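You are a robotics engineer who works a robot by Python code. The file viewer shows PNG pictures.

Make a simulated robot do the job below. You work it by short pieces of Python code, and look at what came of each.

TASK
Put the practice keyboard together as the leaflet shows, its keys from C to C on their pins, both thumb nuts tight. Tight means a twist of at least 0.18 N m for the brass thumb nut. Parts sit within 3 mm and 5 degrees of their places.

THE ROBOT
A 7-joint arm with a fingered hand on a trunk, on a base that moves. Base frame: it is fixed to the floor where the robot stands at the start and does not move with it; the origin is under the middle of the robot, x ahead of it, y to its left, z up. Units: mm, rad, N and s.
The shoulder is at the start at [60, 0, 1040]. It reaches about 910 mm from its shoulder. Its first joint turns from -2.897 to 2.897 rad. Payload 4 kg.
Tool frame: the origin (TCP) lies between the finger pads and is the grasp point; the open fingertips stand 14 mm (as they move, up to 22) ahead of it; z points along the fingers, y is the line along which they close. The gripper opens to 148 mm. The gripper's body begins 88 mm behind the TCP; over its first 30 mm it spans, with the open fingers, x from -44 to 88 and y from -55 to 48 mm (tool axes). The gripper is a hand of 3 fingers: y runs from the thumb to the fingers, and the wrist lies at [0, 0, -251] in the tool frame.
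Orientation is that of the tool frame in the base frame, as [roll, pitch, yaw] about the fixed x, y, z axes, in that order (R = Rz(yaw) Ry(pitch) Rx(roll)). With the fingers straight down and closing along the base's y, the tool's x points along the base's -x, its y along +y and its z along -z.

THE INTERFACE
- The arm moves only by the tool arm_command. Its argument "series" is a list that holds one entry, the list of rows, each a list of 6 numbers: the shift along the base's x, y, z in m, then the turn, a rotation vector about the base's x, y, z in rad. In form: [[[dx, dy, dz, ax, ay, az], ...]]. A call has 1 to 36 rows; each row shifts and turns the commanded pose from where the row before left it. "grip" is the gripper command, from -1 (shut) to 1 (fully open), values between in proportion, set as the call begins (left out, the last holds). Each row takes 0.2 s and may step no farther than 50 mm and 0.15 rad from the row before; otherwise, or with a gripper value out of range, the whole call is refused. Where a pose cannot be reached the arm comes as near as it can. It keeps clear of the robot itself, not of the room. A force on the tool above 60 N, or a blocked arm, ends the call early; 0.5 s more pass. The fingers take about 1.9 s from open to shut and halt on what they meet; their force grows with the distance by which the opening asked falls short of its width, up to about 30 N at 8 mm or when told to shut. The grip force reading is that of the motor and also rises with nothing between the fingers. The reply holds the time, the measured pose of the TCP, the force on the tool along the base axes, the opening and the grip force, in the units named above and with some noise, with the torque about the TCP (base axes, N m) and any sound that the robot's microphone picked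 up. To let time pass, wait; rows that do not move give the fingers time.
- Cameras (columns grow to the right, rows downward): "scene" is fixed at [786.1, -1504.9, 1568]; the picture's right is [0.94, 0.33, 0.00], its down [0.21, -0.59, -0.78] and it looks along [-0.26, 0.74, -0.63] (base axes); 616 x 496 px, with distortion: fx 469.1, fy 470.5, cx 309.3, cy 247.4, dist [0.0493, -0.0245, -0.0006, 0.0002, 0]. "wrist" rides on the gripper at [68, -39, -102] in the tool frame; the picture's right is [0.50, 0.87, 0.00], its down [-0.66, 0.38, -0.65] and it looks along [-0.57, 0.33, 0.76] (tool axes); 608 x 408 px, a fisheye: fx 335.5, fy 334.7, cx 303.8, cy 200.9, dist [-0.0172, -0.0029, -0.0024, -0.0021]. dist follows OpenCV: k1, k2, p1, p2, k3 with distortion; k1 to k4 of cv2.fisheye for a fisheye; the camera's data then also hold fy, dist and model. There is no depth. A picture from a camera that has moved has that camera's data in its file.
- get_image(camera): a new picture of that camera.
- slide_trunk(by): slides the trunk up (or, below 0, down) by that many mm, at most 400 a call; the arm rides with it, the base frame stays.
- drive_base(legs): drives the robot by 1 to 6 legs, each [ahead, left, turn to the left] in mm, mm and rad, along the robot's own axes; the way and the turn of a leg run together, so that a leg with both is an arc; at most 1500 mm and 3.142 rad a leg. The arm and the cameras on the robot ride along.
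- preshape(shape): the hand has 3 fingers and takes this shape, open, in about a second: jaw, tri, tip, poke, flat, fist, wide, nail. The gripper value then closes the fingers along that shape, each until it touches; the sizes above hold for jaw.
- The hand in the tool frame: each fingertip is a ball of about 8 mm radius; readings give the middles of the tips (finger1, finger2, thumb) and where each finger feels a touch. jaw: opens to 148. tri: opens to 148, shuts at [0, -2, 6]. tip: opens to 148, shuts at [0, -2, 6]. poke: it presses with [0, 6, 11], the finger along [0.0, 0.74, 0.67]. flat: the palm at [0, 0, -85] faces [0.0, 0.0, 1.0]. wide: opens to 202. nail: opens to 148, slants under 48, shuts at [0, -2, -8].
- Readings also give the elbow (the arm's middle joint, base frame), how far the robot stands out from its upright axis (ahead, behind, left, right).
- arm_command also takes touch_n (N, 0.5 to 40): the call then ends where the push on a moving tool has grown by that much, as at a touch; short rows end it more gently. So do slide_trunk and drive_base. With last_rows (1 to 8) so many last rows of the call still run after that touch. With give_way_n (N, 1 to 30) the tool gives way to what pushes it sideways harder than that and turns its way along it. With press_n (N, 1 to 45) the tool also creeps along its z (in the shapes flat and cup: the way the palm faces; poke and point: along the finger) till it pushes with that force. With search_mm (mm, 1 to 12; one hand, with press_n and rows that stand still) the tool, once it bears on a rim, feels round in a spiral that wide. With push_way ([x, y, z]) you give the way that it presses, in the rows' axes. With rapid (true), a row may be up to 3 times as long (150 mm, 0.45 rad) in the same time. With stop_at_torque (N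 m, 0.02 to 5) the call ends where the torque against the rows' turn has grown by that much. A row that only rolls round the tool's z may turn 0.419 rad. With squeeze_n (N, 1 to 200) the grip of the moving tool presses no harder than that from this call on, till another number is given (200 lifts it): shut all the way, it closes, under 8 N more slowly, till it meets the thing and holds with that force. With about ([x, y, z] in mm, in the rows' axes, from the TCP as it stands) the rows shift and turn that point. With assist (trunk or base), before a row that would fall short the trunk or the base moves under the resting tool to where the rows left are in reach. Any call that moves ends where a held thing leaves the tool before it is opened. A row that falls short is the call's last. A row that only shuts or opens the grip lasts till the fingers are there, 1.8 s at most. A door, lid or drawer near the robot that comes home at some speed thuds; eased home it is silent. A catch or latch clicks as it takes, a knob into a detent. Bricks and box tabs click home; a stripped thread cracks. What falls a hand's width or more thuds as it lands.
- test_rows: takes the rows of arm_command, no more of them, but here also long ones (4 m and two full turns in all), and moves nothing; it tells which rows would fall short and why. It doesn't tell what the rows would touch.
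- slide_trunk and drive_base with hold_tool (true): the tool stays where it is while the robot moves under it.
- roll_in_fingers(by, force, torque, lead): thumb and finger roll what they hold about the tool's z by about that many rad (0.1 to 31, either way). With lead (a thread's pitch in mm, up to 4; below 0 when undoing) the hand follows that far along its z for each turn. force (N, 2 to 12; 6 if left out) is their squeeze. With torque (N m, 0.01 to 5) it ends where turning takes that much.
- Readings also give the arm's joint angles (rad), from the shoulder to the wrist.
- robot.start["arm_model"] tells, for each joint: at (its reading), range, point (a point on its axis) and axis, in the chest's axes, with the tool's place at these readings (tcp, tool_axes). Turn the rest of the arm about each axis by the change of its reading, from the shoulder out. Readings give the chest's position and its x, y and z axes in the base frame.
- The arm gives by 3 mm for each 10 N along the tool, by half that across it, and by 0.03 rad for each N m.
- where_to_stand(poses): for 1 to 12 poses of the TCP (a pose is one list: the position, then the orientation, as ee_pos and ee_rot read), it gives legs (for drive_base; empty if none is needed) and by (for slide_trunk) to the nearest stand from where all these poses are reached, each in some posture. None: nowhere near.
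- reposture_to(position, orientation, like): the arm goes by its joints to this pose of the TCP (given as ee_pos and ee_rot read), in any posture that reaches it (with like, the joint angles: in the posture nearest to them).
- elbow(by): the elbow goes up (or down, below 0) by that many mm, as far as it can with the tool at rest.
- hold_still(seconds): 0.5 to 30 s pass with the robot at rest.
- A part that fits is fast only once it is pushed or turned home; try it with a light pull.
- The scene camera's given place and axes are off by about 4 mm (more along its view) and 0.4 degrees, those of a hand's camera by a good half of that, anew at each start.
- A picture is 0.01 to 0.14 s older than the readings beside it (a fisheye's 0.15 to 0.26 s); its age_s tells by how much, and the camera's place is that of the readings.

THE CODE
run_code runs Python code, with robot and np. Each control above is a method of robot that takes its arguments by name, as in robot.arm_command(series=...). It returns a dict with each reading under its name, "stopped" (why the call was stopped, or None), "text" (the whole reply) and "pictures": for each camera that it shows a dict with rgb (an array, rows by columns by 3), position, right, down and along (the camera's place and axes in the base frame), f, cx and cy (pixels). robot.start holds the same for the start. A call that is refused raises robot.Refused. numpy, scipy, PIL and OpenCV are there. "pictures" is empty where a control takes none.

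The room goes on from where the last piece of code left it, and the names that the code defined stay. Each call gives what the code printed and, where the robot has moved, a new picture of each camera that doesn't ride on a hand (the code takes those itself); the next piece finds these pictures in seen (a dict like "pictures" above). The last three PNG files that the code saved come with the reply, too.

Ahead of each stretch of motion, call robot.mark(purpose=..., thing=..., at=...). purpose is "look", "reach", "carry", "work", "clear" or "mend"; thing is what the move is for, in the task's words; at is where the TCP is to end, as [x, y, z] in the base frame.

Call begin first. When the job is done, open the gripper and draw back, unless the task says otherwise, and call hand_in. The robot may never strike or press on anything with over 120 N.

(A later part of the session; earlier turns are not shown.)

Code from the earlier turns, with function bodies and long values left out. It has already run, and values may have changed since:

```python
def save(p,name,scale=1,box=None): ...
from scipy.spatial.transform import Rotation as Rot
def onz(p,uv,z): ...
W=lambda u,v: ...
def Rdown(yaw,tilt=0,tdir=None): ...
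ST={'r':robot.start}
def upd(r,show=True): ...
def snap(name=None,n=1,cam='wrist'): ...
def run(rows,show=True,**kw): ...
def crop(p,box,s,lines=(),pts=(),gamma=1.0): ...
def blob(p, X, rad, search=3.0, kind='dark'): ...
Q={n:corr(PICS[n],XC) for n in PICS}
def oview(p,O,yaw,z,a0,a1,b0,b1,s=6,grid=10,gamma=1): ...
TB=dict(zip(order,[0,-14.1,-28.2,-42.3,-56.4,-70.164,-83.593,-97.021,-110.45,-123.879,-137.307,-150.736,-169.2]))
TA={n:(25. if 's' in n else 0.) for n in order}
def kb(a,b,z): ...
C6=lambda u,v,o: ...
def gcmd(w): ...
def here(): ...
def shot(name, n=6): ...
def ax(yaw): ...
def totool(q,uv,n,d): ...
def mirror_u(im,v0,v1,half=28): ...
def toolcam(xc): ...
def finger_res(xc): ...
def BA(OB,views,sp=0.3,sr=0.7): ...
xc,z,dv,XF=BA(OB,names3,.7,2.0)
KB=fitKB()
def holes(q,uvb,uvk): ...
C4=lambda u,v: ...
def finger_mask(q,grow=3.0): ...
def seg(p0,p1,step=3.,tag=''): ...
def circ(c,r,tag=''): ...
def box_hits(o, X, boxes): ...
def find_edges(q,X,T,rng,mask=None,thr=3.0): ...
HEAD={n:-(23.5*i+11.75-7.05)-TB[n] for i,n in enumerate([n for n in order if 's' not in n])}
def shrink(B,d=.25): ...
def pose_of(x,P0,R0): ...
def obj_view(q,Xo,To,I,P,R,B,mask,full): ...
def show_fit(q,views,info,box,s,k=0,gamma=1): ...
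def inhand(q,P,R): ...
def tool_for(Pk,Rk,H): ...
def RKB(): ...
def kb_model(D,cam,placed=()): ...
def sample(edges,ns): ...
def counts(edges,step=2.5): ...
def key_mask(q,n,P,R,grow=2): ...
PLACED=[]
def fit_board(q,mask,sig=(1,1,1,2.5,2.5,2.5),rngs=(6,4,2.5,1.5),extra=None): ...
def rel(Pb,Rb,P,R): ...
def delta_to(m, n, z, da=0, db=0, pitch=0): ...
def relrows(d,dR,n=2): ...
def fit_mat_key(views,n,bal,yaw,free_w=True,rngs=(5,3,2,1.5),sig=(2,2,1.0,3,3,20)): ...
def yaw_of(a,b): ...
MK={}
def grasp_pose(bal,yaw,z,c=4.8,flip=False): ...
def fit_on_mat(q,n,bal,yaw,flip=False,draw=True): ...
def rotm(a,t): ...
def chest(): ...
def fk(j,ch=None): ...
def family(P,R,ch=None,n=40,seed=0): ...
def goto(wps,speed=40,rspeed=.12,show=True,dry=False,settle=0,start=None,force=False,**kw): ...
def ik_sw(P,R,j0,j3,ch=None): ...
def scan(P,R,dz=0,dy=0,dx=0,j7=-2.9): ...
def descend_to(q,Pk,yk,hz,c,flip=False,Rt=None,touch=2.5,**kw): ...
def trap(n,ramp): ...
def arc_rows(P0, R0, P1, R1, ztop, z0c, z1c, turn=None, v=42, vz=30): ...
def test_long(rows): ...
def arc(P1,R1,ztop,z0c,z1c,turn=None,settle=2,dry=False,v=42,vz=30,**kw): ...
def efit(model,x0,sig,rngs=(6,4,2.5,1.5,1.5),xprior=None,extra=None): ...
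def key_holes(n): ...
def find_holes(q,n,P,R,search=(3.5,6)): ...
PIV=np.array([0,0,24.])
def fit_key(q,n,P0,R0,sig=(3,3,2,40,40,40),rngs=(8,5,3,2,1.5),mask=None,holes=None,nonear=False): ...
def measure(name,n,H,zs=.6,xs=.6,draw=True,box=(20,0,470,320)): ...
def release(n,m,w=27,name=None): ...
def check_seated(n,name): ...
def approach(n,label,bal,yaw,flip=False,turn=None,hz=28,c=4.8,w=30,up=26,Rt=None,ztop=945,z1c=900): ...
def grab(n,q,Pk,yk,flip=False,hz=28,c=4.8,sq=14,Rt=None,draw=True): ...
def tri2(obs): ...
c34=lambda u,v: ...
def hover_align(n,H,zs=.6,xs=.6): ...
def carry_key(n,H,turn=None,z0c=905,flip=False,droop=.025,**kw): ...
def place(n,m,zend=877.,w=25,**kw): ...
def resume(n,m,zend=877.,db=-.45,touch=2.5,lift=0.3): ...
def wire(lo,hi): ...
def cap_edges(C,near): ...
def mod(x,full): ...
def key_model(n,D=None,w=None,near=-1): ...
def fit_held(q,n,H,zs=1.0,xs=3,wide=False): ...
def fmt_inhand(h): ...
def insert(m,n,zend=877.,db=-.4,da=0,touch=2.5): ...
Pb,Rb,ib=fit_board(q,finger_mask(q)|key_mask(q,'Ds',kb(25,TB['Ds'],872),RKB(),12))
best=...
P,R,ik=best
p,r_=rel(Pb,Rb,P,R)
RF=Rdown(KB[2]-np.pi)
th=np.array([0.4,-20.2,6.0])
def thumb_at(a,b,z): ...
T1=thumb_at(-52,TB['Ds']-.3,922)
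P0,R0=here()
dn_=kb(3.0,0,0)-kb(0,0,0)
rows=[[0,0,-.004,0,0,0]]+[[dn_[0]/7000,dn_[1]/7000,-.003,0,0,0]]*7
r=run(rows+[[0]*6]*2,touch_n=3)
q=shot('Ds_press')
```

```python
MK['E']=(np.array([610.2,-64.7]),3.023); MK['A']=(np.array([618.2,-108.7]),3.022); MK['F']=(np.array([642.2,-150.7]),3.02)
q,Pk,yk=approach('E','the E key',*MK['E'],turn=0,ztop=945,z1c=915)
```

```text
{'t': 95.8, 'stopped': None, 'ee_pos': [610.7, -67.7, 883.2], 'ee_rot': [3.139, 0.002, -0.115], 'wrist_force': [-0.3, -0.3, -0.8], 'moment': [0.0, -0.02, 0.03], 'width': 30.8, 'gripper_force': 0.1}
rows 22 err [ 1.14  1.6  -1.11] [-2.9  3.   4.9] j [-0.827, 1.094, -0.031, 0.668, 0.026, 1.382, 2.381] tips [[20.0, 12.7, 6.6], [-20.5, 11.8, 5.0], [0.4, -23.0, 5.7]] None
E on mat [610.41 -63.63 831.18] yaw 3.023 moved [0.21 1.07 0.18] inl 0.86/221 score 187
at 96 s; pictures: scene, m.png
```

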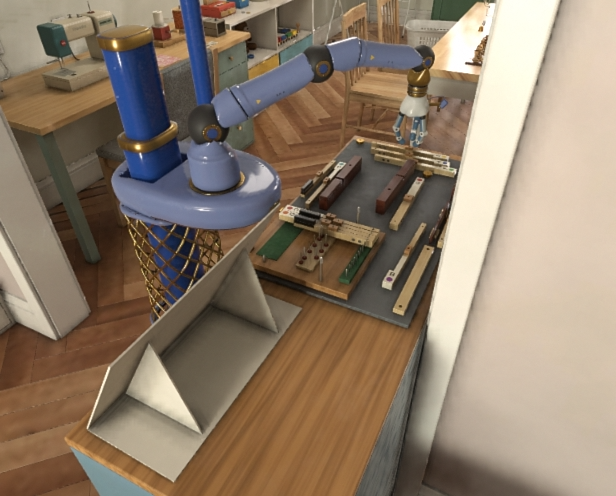

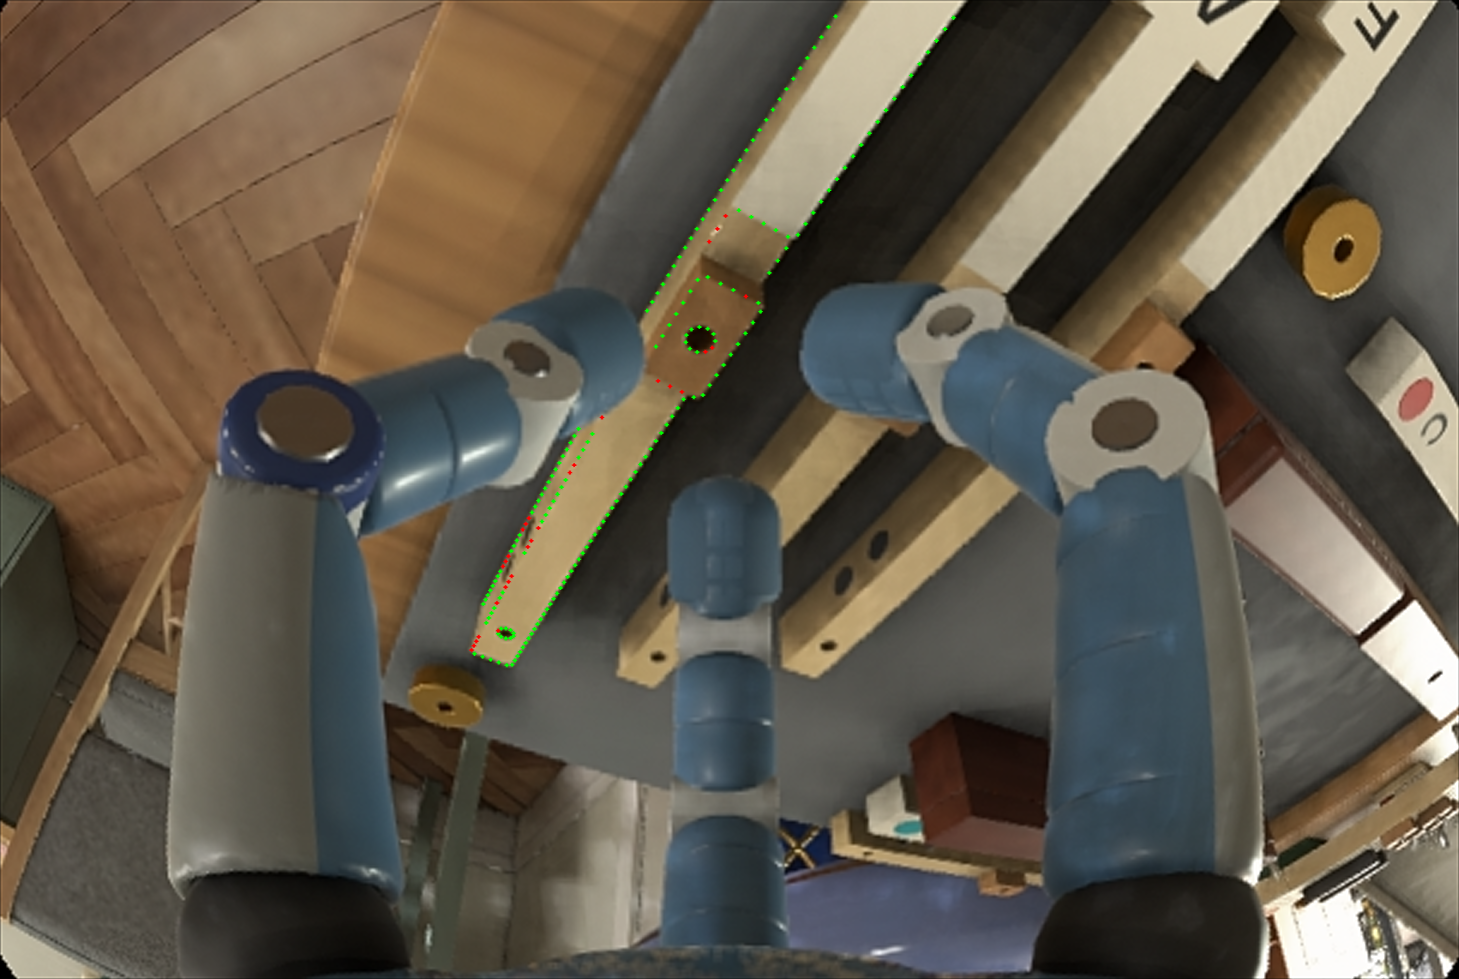

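```python
def grab(n,q,Pk,yk,flip=False,hz=28,c=4.8,sq=14,Rt=None,draw=True):
    r=descend_to(q,Pk,yk,hz,c,flip,Rt)
    q=shot(n+'_low'); Pk2,yk2,info=fit_on_mat(q,n,Pk,yk,draw=False); H0=inhand(q,Pk2,Rot.from_euler('z',yk2)); print(fmt_inhand(H0))
    g=H0[0]+H0[1].apply(PIV)
    if Rt is None and (abs(g[0])>3 or abs(g[1]+c)>2.5 or abs(H0[0][2]-hz)>2.2): raise RuntimeError('key not between the fingers as planned')
    r=upd(robot.arm_command(series=[[[0]*6]],grip=-1,squeeze_n=sq)); print(r['fingertips'],r.get('touch'))
    q=shot(n+'_grip'); t=q['tips']; Rh=H0[1]*Rot.from_rotvec([-.07 if flip else .07,0,0]); g=np.array([g[0],(t[0,1]+t[1,1])/4+t[2,1]/2,g[2]-1.5])
    P,R,info=fit_held(q,n,(g-Rh.apply(PIV),Rh),1.,1.5)
    if info['inl']<.8 or info['holes'] is None or len(info['holes'])<(2 if flip else 4): P,R,info=fit_held(q,n,(g-Rh.apply(PIV),Rh),1.,1.5,wide=True)
    H=inhand(q,P,R); print(fmt_inhand(H),'inl %.2f'%info['inl'],info['holes'])
    if info['inl']<.75: save(show_fit(q,info['views'],info,(130,0,480,310),2.8),'g.png'); raise RuntimeError('doubtful grip')
    return H
def hover_align(n,H,zs=.6,xs=.6,db=-.4,da=0,pitch=0):
    m=measure(n+'_hov',n,H,zs,xs,draw=False)
    if m['ik']['inl']<.7 or m['ib']['inl']<.7 or len(m['ik']['holes'])<4 or np.abs(m['e1'][:2]).max()>6: measure(n+'_hov',n,H,zs,xs); raise RuntimeError('doubtful fit')
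    d,dR=delta_to(m,n,895.8,da,db,pitch); run(relrows(d,dR,2)+[[0]*6]*2,show=False)
    return measure(n+'_hov2',n,m['H'],.3,.3)
H=grab('E',q,Pk,yk,hz=27.5)
Hh=carry_key('E',H,turn=3.14,droop=.03)
m=hover_align('E',Hh)
```

```text
{'t': 97.5, 'stopped': None, 'ee_pos': [609.4, -69.4, 859.1], 'ee_rot': [3.138, 0.003, -0.126], 'wrist_force': [-0.6, 0.8, 0.1], 'moment': [-0.03, 0.03, -0.02], 'width': 30.8, 'gripper_force': 0.1}
[-0.03, 0.12, -0.32] [[20.0, 12.7, 6.6], [-20.5, 11.8, 5.0], [0.4, -23.0, 5.7]] None
E on mat [609.92 -64.   832.26] yaw 3.021 moved [-0.49 -0.37  1.26] inl 0.88/235 score 198
in hand [-0.22 -4.9  27.39] rot(mrad) [-3.6  2.3  3.5]
{'t': 98.6, 'stopped': None, 'ee_pos': [609.4, -69.4, 858.9], 'ee_rot': [3.138, 0.003, -0.126], 'wrist_force': [-0.3, -0.2, -0.4], 'moment': [-0.02, 0.01, -0.02], 'width': 17.9, 'gripper_force': 13.8}
[[7.4, 8.5, 2.6], [-7.2, 6.9, 3.5], [-0.3, -16.8, 5.2]] [[8.3, 1.9, 3.9], [-6.9, 1.9, 4.5], [-0.1, -10.9, 5.4]]
in hand [ 0.33 -4.48 26.97] rot(mrad) [12.8  4.1  1.1] inl 0.95 [-0.04 -0.02  0.22  0.11]
{'t': 105.4, 'stopped': None, 'ee_pos': [494.6, -617.8, 926.8], 'ee_rot': [-3.119, 0.031, 3.024], 'wrist_force': [0.3, 0.4, -0.5], 'moment': [0.02, 0.04, -0.01], 'width': 16.6, 'gripper_force': 13.9}
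rows 33 err [-0.04 -1.64 -2.19] [-9.1  3.9  3. ] j [0.403, 0.244, 0.197, 2.026, -0.084, 0.841, -1.723] tips [[5.4, 7.6, 1.5], [-5.5, 7.3, 3.2], [0.1, -15.5, 5.7]] [None, [-2.4, 4.0, 3.9], [-0.6, -10.8, 5.0]]
in hand [ 2.44 -2.77 26.44] rot(mrad) [72.4 88.3  8.6] key inl 0.81/155 holes [ 0.11  0.01  0.04 -0.01] board inl 0.88/565 [ 0.24 -0.12  0.05 -1.93  0.96 -0.4 ]
 bal hole [ -1.5    0.71 898.75] back hole [ -1.69   2.15 892.3 ] rot [51.89 56.43 11.09]
in hand [ 2.6  -2.81 26.33] rot(mrad) [72.1 91.7  8.8] key inl 0.86/157 holes [ 0.16  0.08  0.02 -0.01] board inl 0.87/547 [-0.14 -0.8   0.41 -1.8   0.85 -0.26]
 bal hole [  0.02  -0.8  896.55] back hole [  0.02  -0.43 896.39] rot [1.88 1.4  3.18]
at 106 s; pictures: scene, m.png
```

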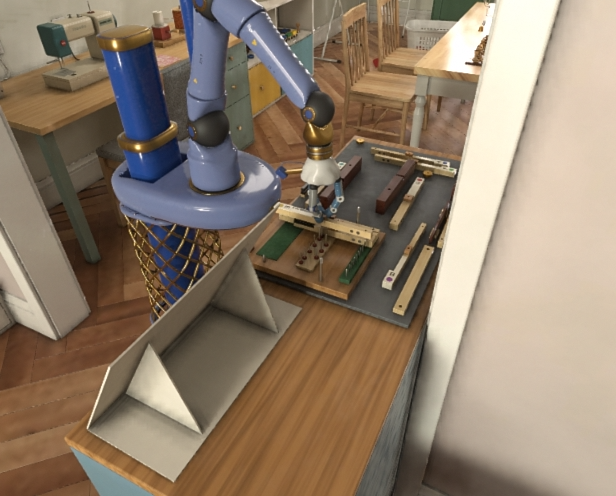

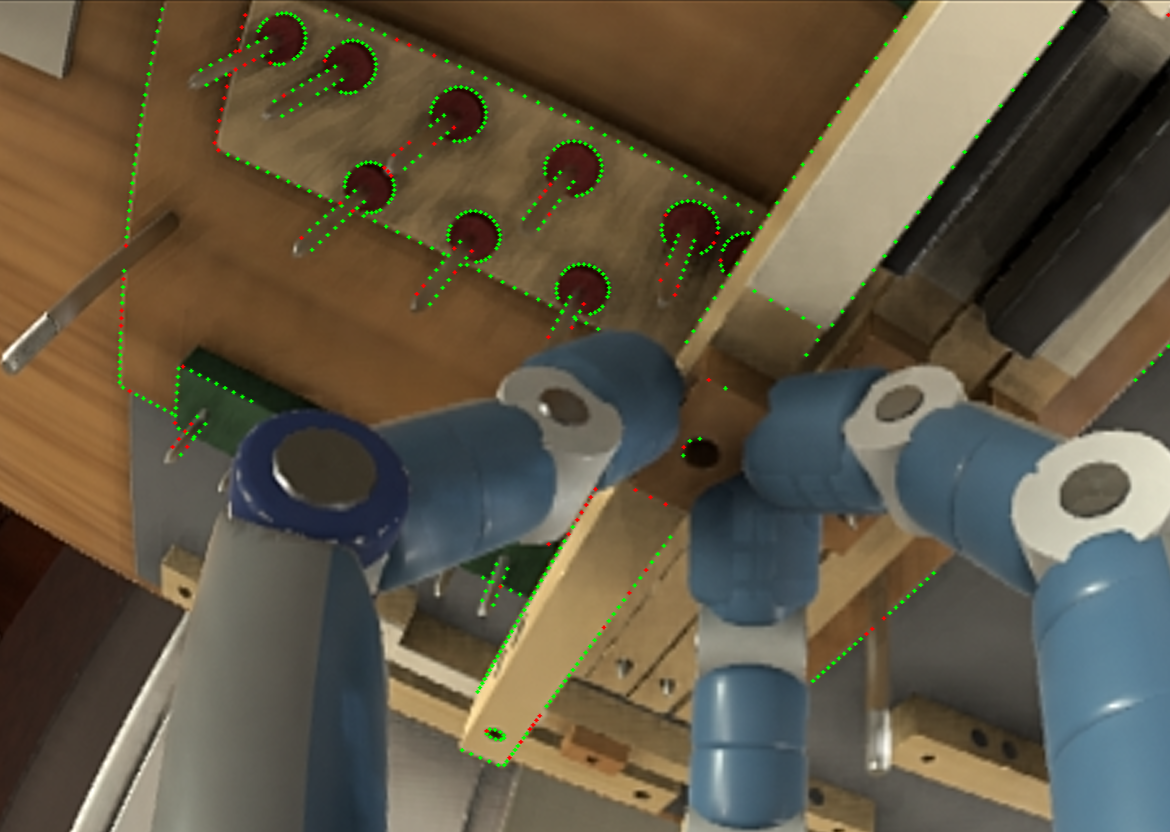

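```python
def place(n,m,zend=877.,w=25,**kw):
    r=insert(m,n,zend,**kw); m2=measure(n+'_in',n,m['H'],.3,.3,draw=False); ST['m2']=m2
    if m2['e2'][2]>880.5 or m2['e1'][2]>881.5 or abs(m2['r'].as_rotvec()[1])>.03: measure(n+'_in',n,m['H'],.3,.3); raise RuntimeError('check before release')
    release(n,m2,w); PLACED.append(n)
place('E',m,zend=878.7,db=-.55,da=-.2)
```

```text
{'t': 108.1, 'stopped': None, 'ee_pos': [494.4, -619.0, 907.7], 'ee_rot': [-3.072, 0.089, 3.019], 'wrist_force': [-0.9, 1.4, 0.2], 'moment': [0.01, 0.01, 0.03], 'width': 16.4, 'gripper_force': 13.9}
mean [-0.57, 1.62, 0.29] [None, [-3.7, 3.8, 3.3], [0.1, -10.8, 5.8]]
in hand [ 2.86 -2.43 26.23] rot(mrad) [77.5 99.8  8.6] key inl 0.89/158 holes [ 0.17  0.06 -0.12 -0.09] board inl 0.87/526 [ 0.29 -0.43  0.47 -0.28  1.17 -0.62]
 bal hole [ -0.84  -0.72 879.3 ] back hole [ -0.84  -0.28 878.04] rot [ 7.73 10.99  3.75]
{'t': 109.4, 'stopped': None, 'ee_pos': [494.5, -619.1, 907.5], 'ee_rot': [-3.071, 0.09, 3.019], 'wrist_force': [-0.5, -0.1, 0.2], 'moment': [0.03, 0.01, -0.01], 'width': 24.6, 'gripper_force': 0.0}
[[15.5, 9.5, 4.9], [-15.6, 9.8, 4.4], [-0.2, -19.8, 6.1]] None []
seated E [-0.98  1.56  4.23] [ 30.34  23.05 -13.07] inl 0.70/167
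at 109 s; pictures: scene, r.png
```

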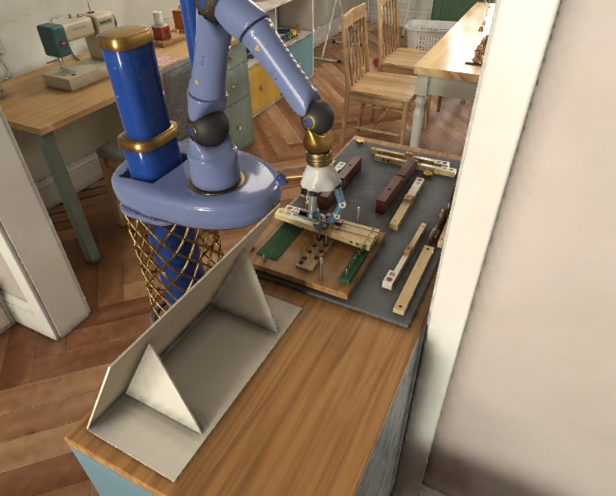

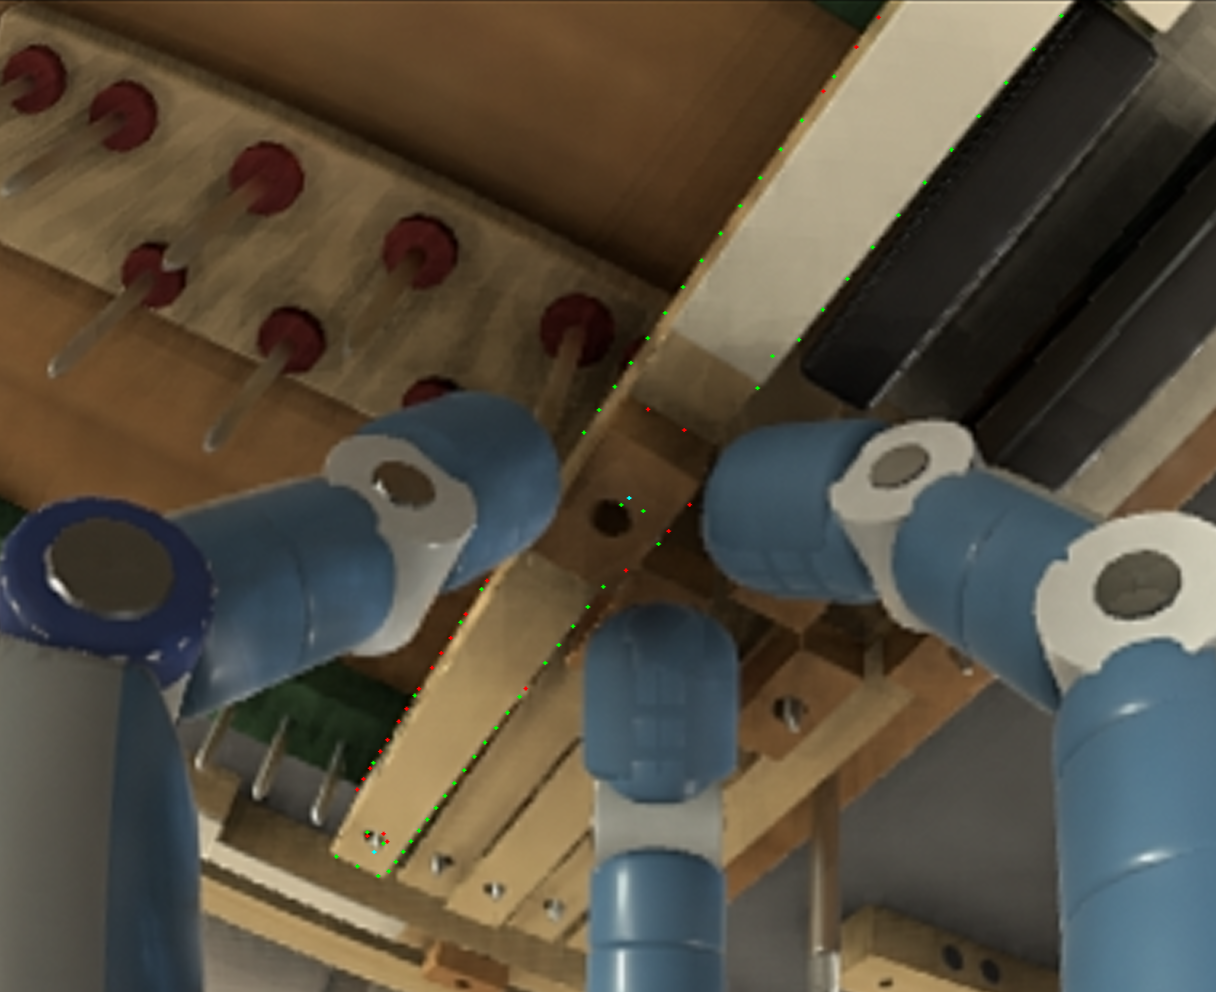

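```python
PLACED.remove('E')
def fit_placed(q,n,zs=(0,4,8,12),pits=(0,.04,.08)):
    Pb,Rb,ib=fit_board(q,finger_mask(q)|key_mask(q,n,kb(TA[n],TB[n],868),RKB(),10)); best=None; mask=finger_mask(q,.5)
    for z in zs:
        for pit in pits:
            P0=Pb+Rb.apply([TA[n],TB[n],z]); R0=Rb*Rot.from_rotvec([0,pit,0])
            P,R,ik=fit_key(q,n,P0,R0,sig=(1,1,4,20,40,8),rngs=(5,3,2,1.5),mask=mask,nonear=True)
            if best is None or ik['score']>best[2]['score']: best=(P,R,ik)
    P,R,ik=best; p,r_=rel(Pb,Rb,P,R); L=90 if 's' in n else 115
    print(n,'seat offset',p-[TA[n],TB[n],860],'rot',r_.as_rotvec()*1000,'inl %.2f/%d'%(ik['inl'],ik['n']),'front',p+r_.apply([-108 if 's' in n else -130,0,0])-[0,TB[n],860],'back',p+r_.apply([L,0,0])-[115,TB[n],860])
    return p,r_,ik
q=Q['E_rel']; p,r_,ik=fit_placed(q,'E')
save(show_fit(q,ik['views'],ik,(130,0,480,310),3.2,gamma=.7),'m.png')
save(crop(snap(None,8,'scene'),(270,185,400,265),11),'s.png')
```

```text
E seat offset [0.19 0.95 8.15] rot [65.22 60.96 -4.4 ] inl 0.90/186 front [-129.56    1.27   16.08] back [-0.02  0.68  1.13]
at 109 s; pictures: m.png, s.png
```

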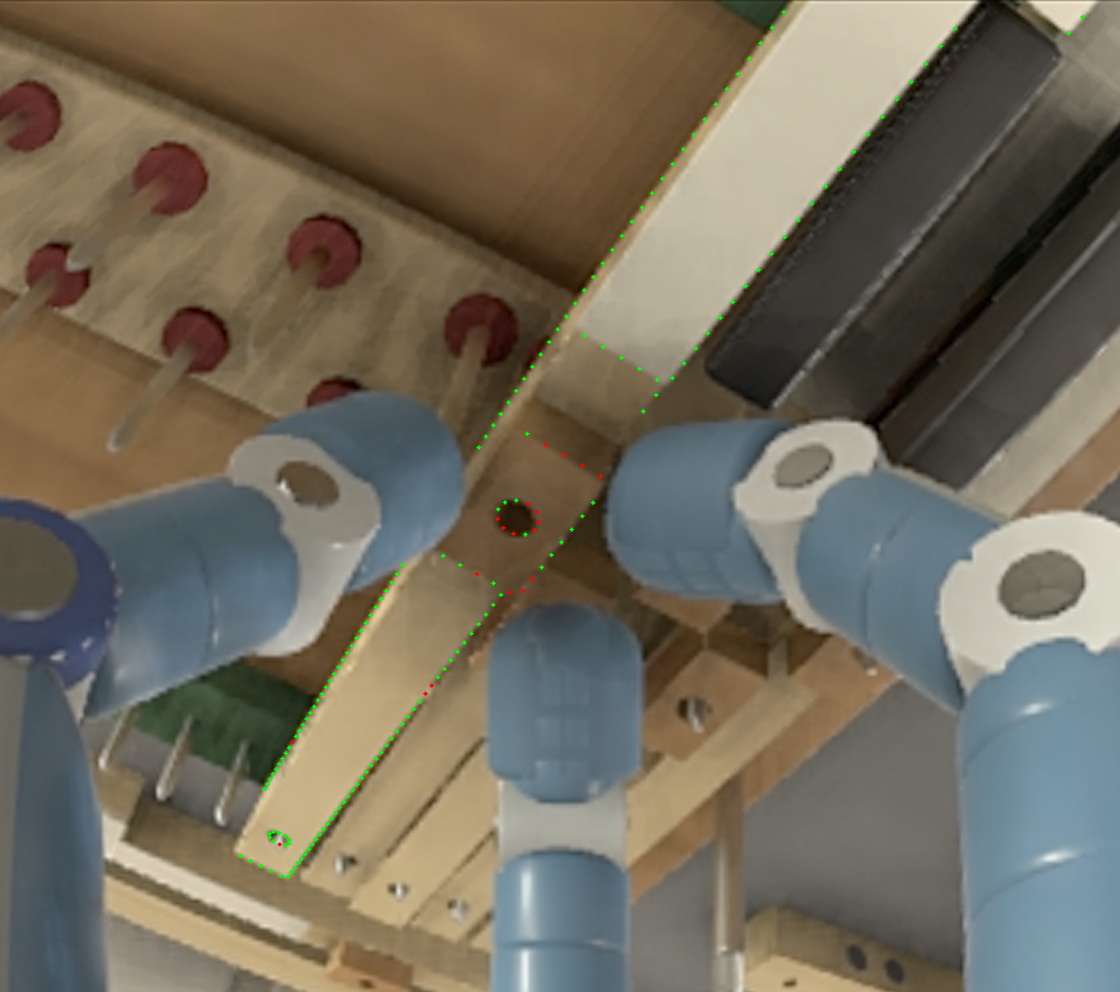

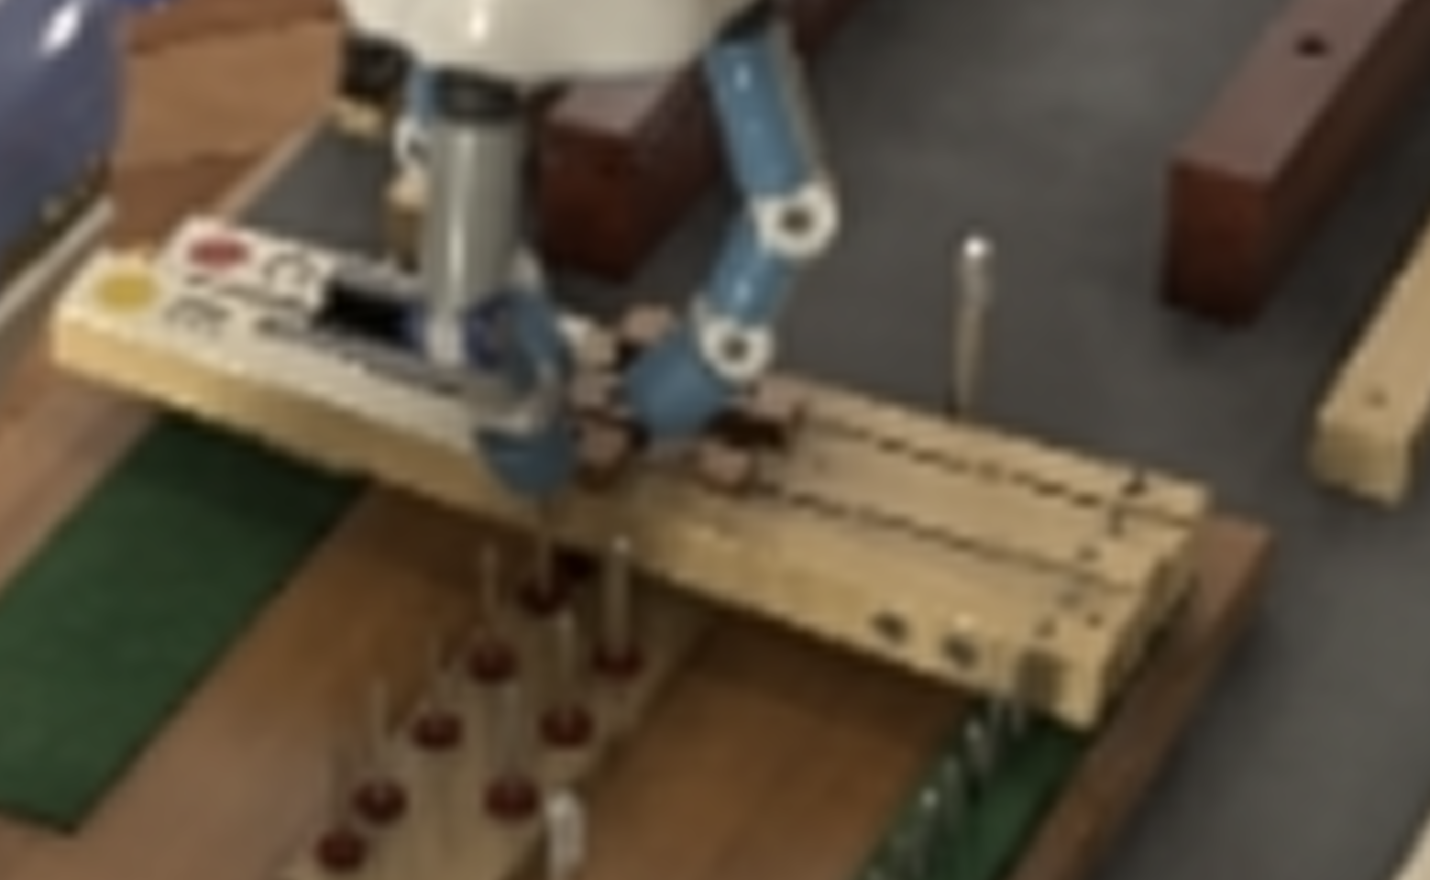

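```python
RN=Rdown(KB[2]); f2=np.array([-26.8,15.5,5.6])
def f2_at(a,b,z): return kb(a,b,z)-RN.apply(f2)
T1=f2_at(-110,-28.0,890.2)
robot.mark(purpose='mend',thing='the E key',at=f2_at(-110,-34,890.2).tolist())
P0,R0=here()
goto([(P0+[-8,1,13],R0),(T1+[4,0,25],RN),(T1,RN)],speed=28,settle=2,grip=gcmd(46))
q=shot('E_nudge0'); Pb,Rb,ib=fit_board(q,finger_mask(q)); tip=rel(Pb,Rb,q['P']+q['R'].apply(q['tips'][1]),Rb)[0]; print('finger2',tip,ib['inl'],ib['x'],ST['r'].get('touch'))
save(crop(q,(0,0,608,408),2.4,gamma=.8),'m.png')
```

```text
{'t': 111.4, 'stopped': None, 'ee_pos': [358.0, -590.3, 894.9], 'ee_rot': [-3.139, -0.004, 3.017], 'wrist_force': [0.7, 0.4, 0.2], 'moment': [0.02, 0.02, 0.0], 'width': 47.0, 'gripper_force': 0.0}
err [-2.29  2.04 -0.24] [-3.5  2.4 -5.1] j [0.456, -0.026, 0.14, 2.491, -0.002, 0.675, -1.873] tips [[26.7, 16.0, 6.7], [-27.5, 15.6, 5.7], [-0.4, -30.5, 6.7]]
finger2 [-111.66  -26.1   887.96] 0.6554621848739496 [ 0.03 -0.21  0.62 -0.51  1.06  0.64] None
at 111 s; pictures: scene, m.png
```

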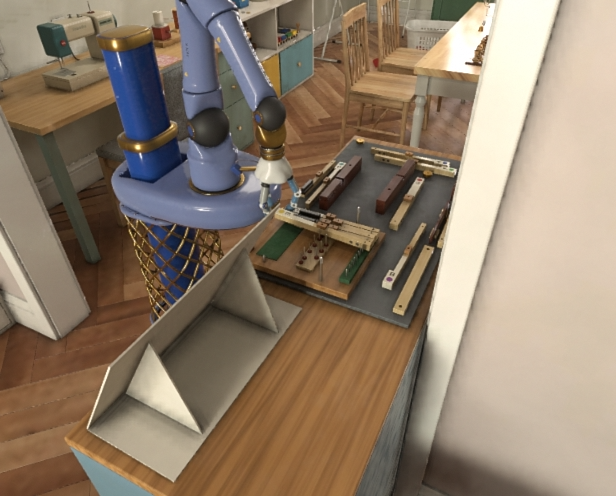

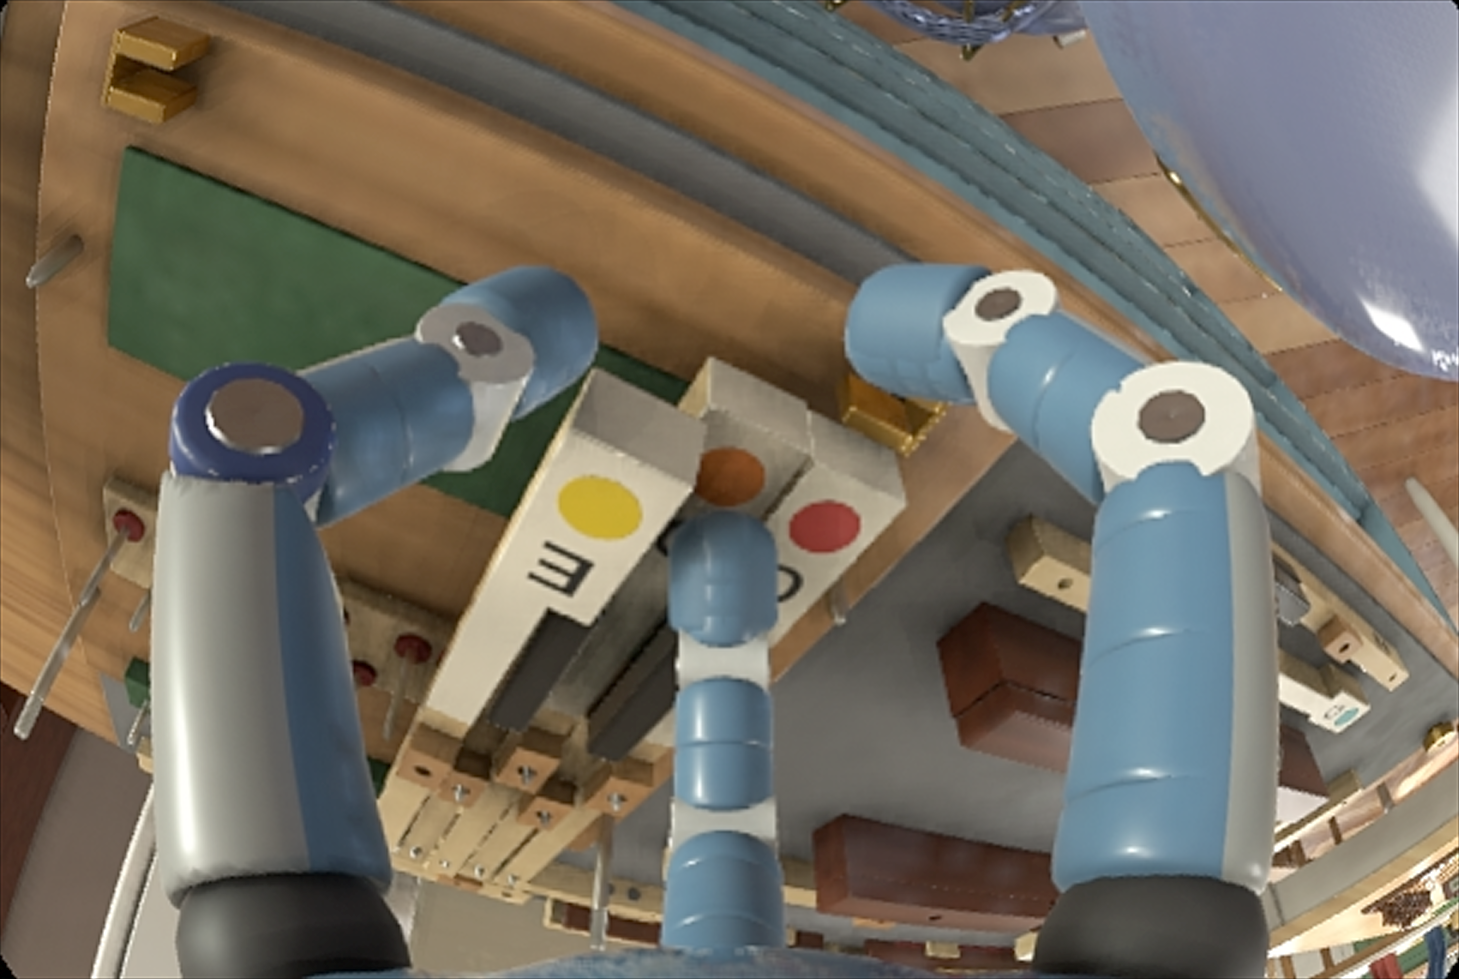

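```python
d=(kb(0,-8.5,.8)-kb(0,0,0))/1000
r=run([list(np.r_[d*.4,0,0,0]),list(np.r_[d*.25,0,0,0]),list(np.r_[d*.2,0,0,0]),list(np.r_[d*.15,0,0,0])]+[[0]*6]*3,touch_n=1.8); print(r.get('touch'),r.get('mean force'))
q=shot('E_nudge1'); save(crop(q,(120,100,420,400),4,gamma=.8),'m.png')
```

```text
{'t': 113.0, 'stopped': None, 'ee_pos': [357.8, -599.7, 896.1], 'ee_rot': [-3.139, -0.002, 3.015], 'wrist_force': [-1.2, 0.5, -0.3], 'moment': [0.0, 0.01, -0.03], 'width': 47.0, 'gripper_force': 0.0}
None [-0.02, -0.05, 0.0]
at 113 s; pictures: scene, m.png
```

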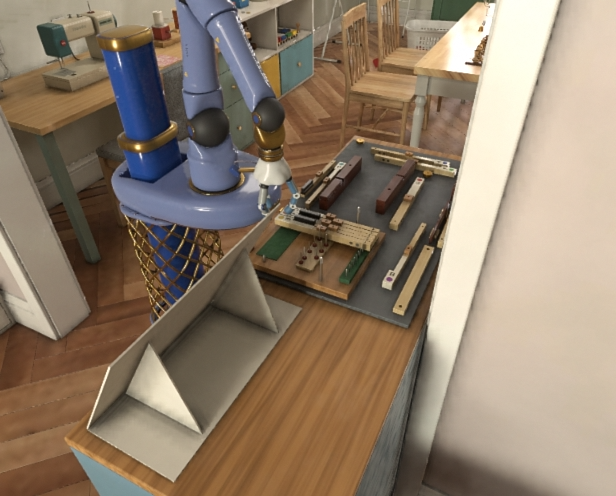

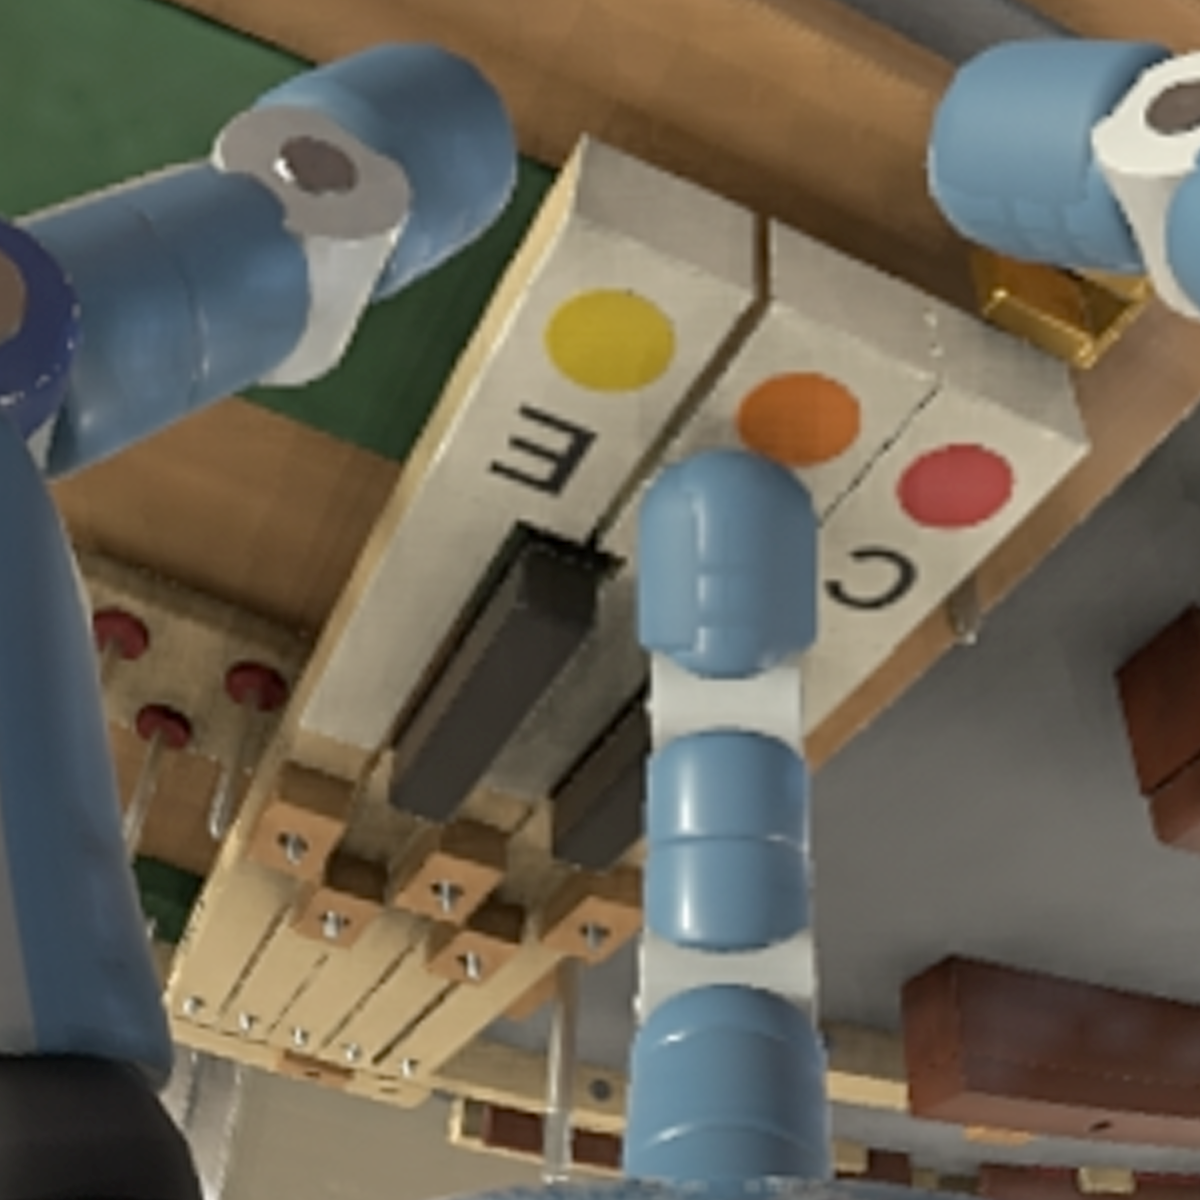

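```python
PLACED.append('E')
q,Pk,yk=approach('F','the F key',*MK['F'],turn=-3.14,ztop=945,z1c=925)
```

```text
{'t': 119.5, 'stopped': None, 'ee_pos': [642.4, -155.2, 885.4], 'ee_rot': [3.139, -0.001, -0.115], 'wrist_force': [0.0, 0.0, 0.5], 'moment': [0.0, 0.01, -0.04], 'width': 28.9, 'gripper_force': 0.1}
rows 32 err [ 1.22 -0.3   0.65] [-2.6  0.4  6.4] j [-0.597, 0.958, 0.173, 0.939, -0.15, 1.258, 2.32] tips [[19.6, 11.7, 6.2], [-20.2, 13.0, 6.2], [-0.2, -22.6, 5.9]] None
F on mat [ 641.77 -151.03  832.28] yaw 3.019 moved [-0.43 -0.33  1.28] inl 0.90/222 score 178
at 120 s; pictures: scene, m.png
```

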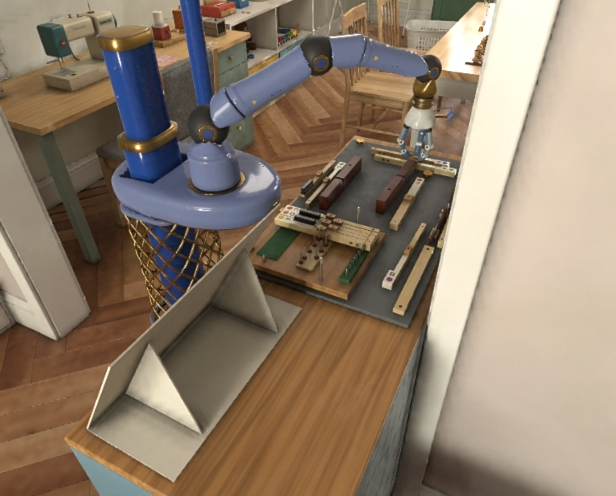

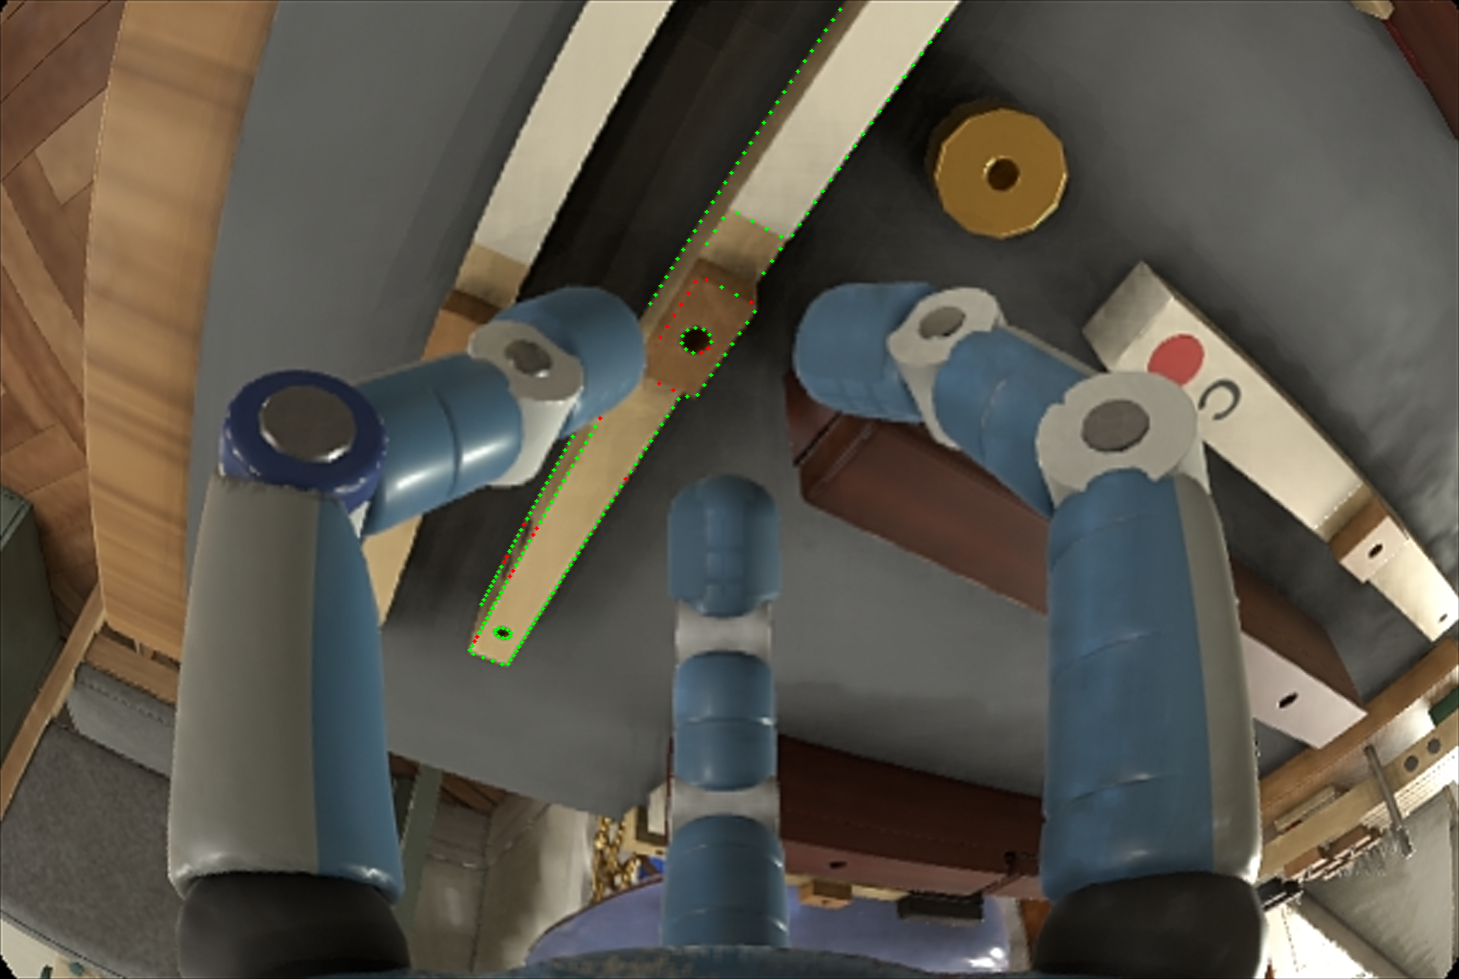

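```python
def insert(m,n,zend=877.,db=-.4,da=0,touch=2.5,pitch=0.):
    z0=m['p'][2]; z1=min(z0-.5,895.); e1,e2=m['e1'],m['e2']; rv=m['r'].as_rotvec()
    if abs(e2[1]-e1[1])<.55 and abs(rv[1]-pitch)<.012 and abs(rv[0])<.02:
        d=m['Rb'].apply([da-e1[0],db-(e1[1]*.65+e2[1]*.35),z1-z0]); dR=Rot.identity()
    else: d,dR=delta_to(m,n,z1,da,db,pitch)
    k=int(np.ceil((z1-5-zend)/4)); rows=relrows(d,dR,1)+[[0,0,-.0025,0,0,0]]*2+[[0,0,-(z1-5-zend)/k/1000,0,0,0]]*k
    r=run(rows+[[0]*6]*2,touch_n=touch); print('mean',r.get('mean force'),r.get('touch')); return r
def check_seated(n,name):
    q=shot(name); p,r_,ik=fit_placed(q,n,zs=(0,5,10),pits=(0,.06))
    save(show_fit(q,ik['views'],ik,(130,0,480,310),2.8,gamma=.8),'r.png'); ST['seat']=p-[TA[n],TB[n],860]
def place(n,m,zend=876.,w=25,**kw):
    r=insert(m,n,zend,**kw); m2=measure(n+'_in',n,m['H'],.3,.3,draw=False); ST['m2']=m2
    front=(m2['p']+m2['r'].apply([-109 if 's' in n else -130,0,0]))[2]; print('front z',front)
    if m2['e2'][2]>880.5 or front>878.2: measure(n+'_in',n,m['H'],.3,.3); raise RuntimeError('check before release')
    release(n,m2,w); PLACED.append(n)
H=grab('F',q,Pk,yk,hz=28.5,sq=16)
Hh=carry_key('F',H,turn=3.14,droop=.045)
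m=hover_align('F',Hh,db=-.55,pitch=-.012)
```

```text
{'t': 121.1, 'stopped': None, 'ee_pos': [639.9, -156.3, 859.9], 'ee_rot': [3.139, 0.0, -0.126], 'wrist_force': [-0.4, 0.7, -0.2], 'moment': [0.0, 0.0, -0.01], 'width': 28.9, 'gripper_force': 0.0}
[0.16, -0.2, -0.09] [[19.6, 11.7, 6.2], [-20.2, 13.0, 6.2], [-0.2, -22.6, 5.9]] None
F on mat [ 641.12 -150.93  831.32] yaw 3.017 moved [-0.65  0.1   0.32] inl 0.94/241 score 230
in hand [ 0.26 -5.12 28.36] rot(mrad) [-2.7 -0.2  1.4]
{'t': 122.5, 'stopped': None, 'ee_pos': [640.0, -156.4, 859.7], 'ee_rot': [3.139, 0.0, -0.126], 'wrist_force': [0.7, -0.2, 0.1], 'moment': [0.0, 0.03, -0.02], 'width': 15.0, 'gripper_force': 15.7}
[[6.2, 7.3, 2.9], [-5.4, 7.2, 2.7], [0.7, -16.6, 6.4]] [[4.4, 3.8, 3.9], [-3.0, 4.2, 4.5], [-0.4, -10.1, 5.3]]
in hand [ 0.86 -3.16 26.48] rot(mrad) [77.  12.5 -1.9] inl 0.89 [0.16 0.11 0.02 0.03]
{'t': 129.5, 'stopped': None, 'ee_pos': [492.3, -629.4, 928.7], 'ee_rot': [-3.061, 0.056, 3.021], 'wrist_force': [0.4, -0.8, 0.0], 'moment': [-0.02, 0.01, 0.01], 'width': 14.4, 'gripper_force': 15.7}
rows 33 err [-0.93  0.13  1.39] [-3.   1.6 -4.2] j [0.824, 0.274, 0.681, 2.053, -0.33, 0.833, -1.51] tips [[6.2, 7.3, 2.9], [-5.0, 7.4, 2.8], [0.7, -16.6, 6.4]] [None, None, [-0.3, -11.1, 4.5]]
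in hand [ 2.06 -2.97 26.88] rot(mrad) [75.6 54.3  2.1] key inl 0.93/155 holes [0.05 0.04 0.01 0.02] board inl 0.91/485 [ 0.02  0.72  1.04 -0.57  0.77  0.18]
 bal hole [ -0.95  -0.03 900.33] back hole [ -0.95  -0.26 900.61] rot [-3.96 -2.47 -1.99]
in hand [ 2.09 -2.97 26.84] rot(mrad) [75.9 54.8  2.2] key inl 0.92/156 holes [ 0.05  0.04 -0.    0.01] board inl 0.88/481 [-0.74  0.76  1.08 -2.67 -0.13 -1.31]
 bal hole [ -0.24  -0.7  896.18] back hole [ -0.25  -0.93 897.34] rot [  0.58 -10.08  -2.05]
at 130 s; pictures: scene, m.png
```

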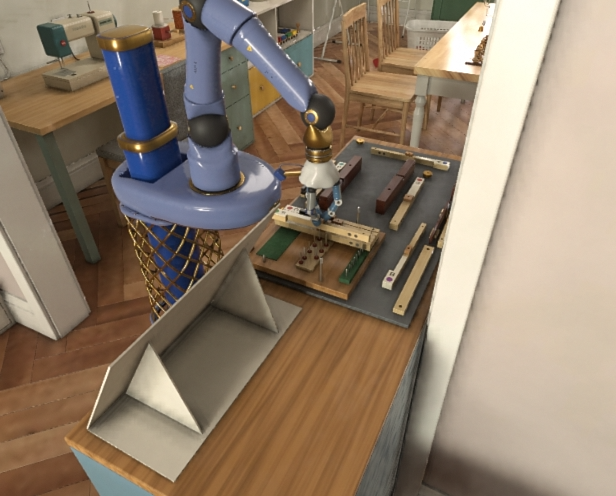

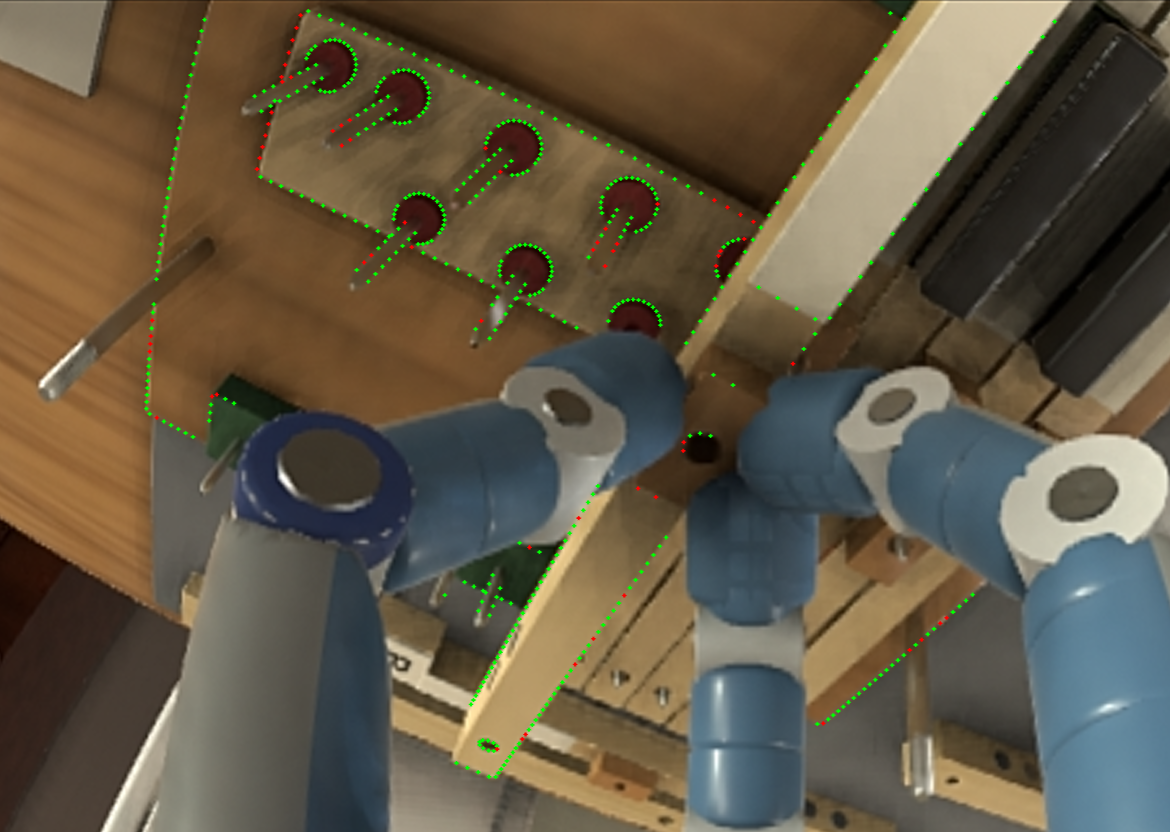

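```python
q=Q['E_nudge1']; Pb,Rb,ib=fit_board(q,finger_mask(q)); print(ib['x'],ib['inl'])
for n in ['C','D','E']:
    P0=Pb+Rb.apply([0,TB[n],0]); Y=blob(q,P0+Rb.apply([-117,HEAD[n],19]),7.3,3,'col')[0]; print(n,'dot offset',rel(Pb,Rb,Y,Rb)[0]-[-117,TB[n]+HEAD[n],879])
p,r_,ik=fit_placed(q,'E',zs=(0,),pits=(0,))
save(oview(q,Pb,Rb.as_euler('xyz')[2],Pb[2]+19,-140,20,-75,10,9,10,.8),'t.png')
```

```text
[ 0.48 -0.42 -0.15 -0.08  1.11 -1.69] 0.6965944272445821
C dot offset [-1.05 -1.12 -0.  ]
D dot offset [-1.   -0.56 -0.  ]
E dot offset [-0.44 -1.81 -0.  ]
E seat offset [ 1.17 -0.39 -0.48] rot [-10.82 -13.84   6.87] inl 0.85/194 front [-128.81   -1.29   -2.27] back [1.16 0.41 1.11]
at 130 s; pictures: t.png
```

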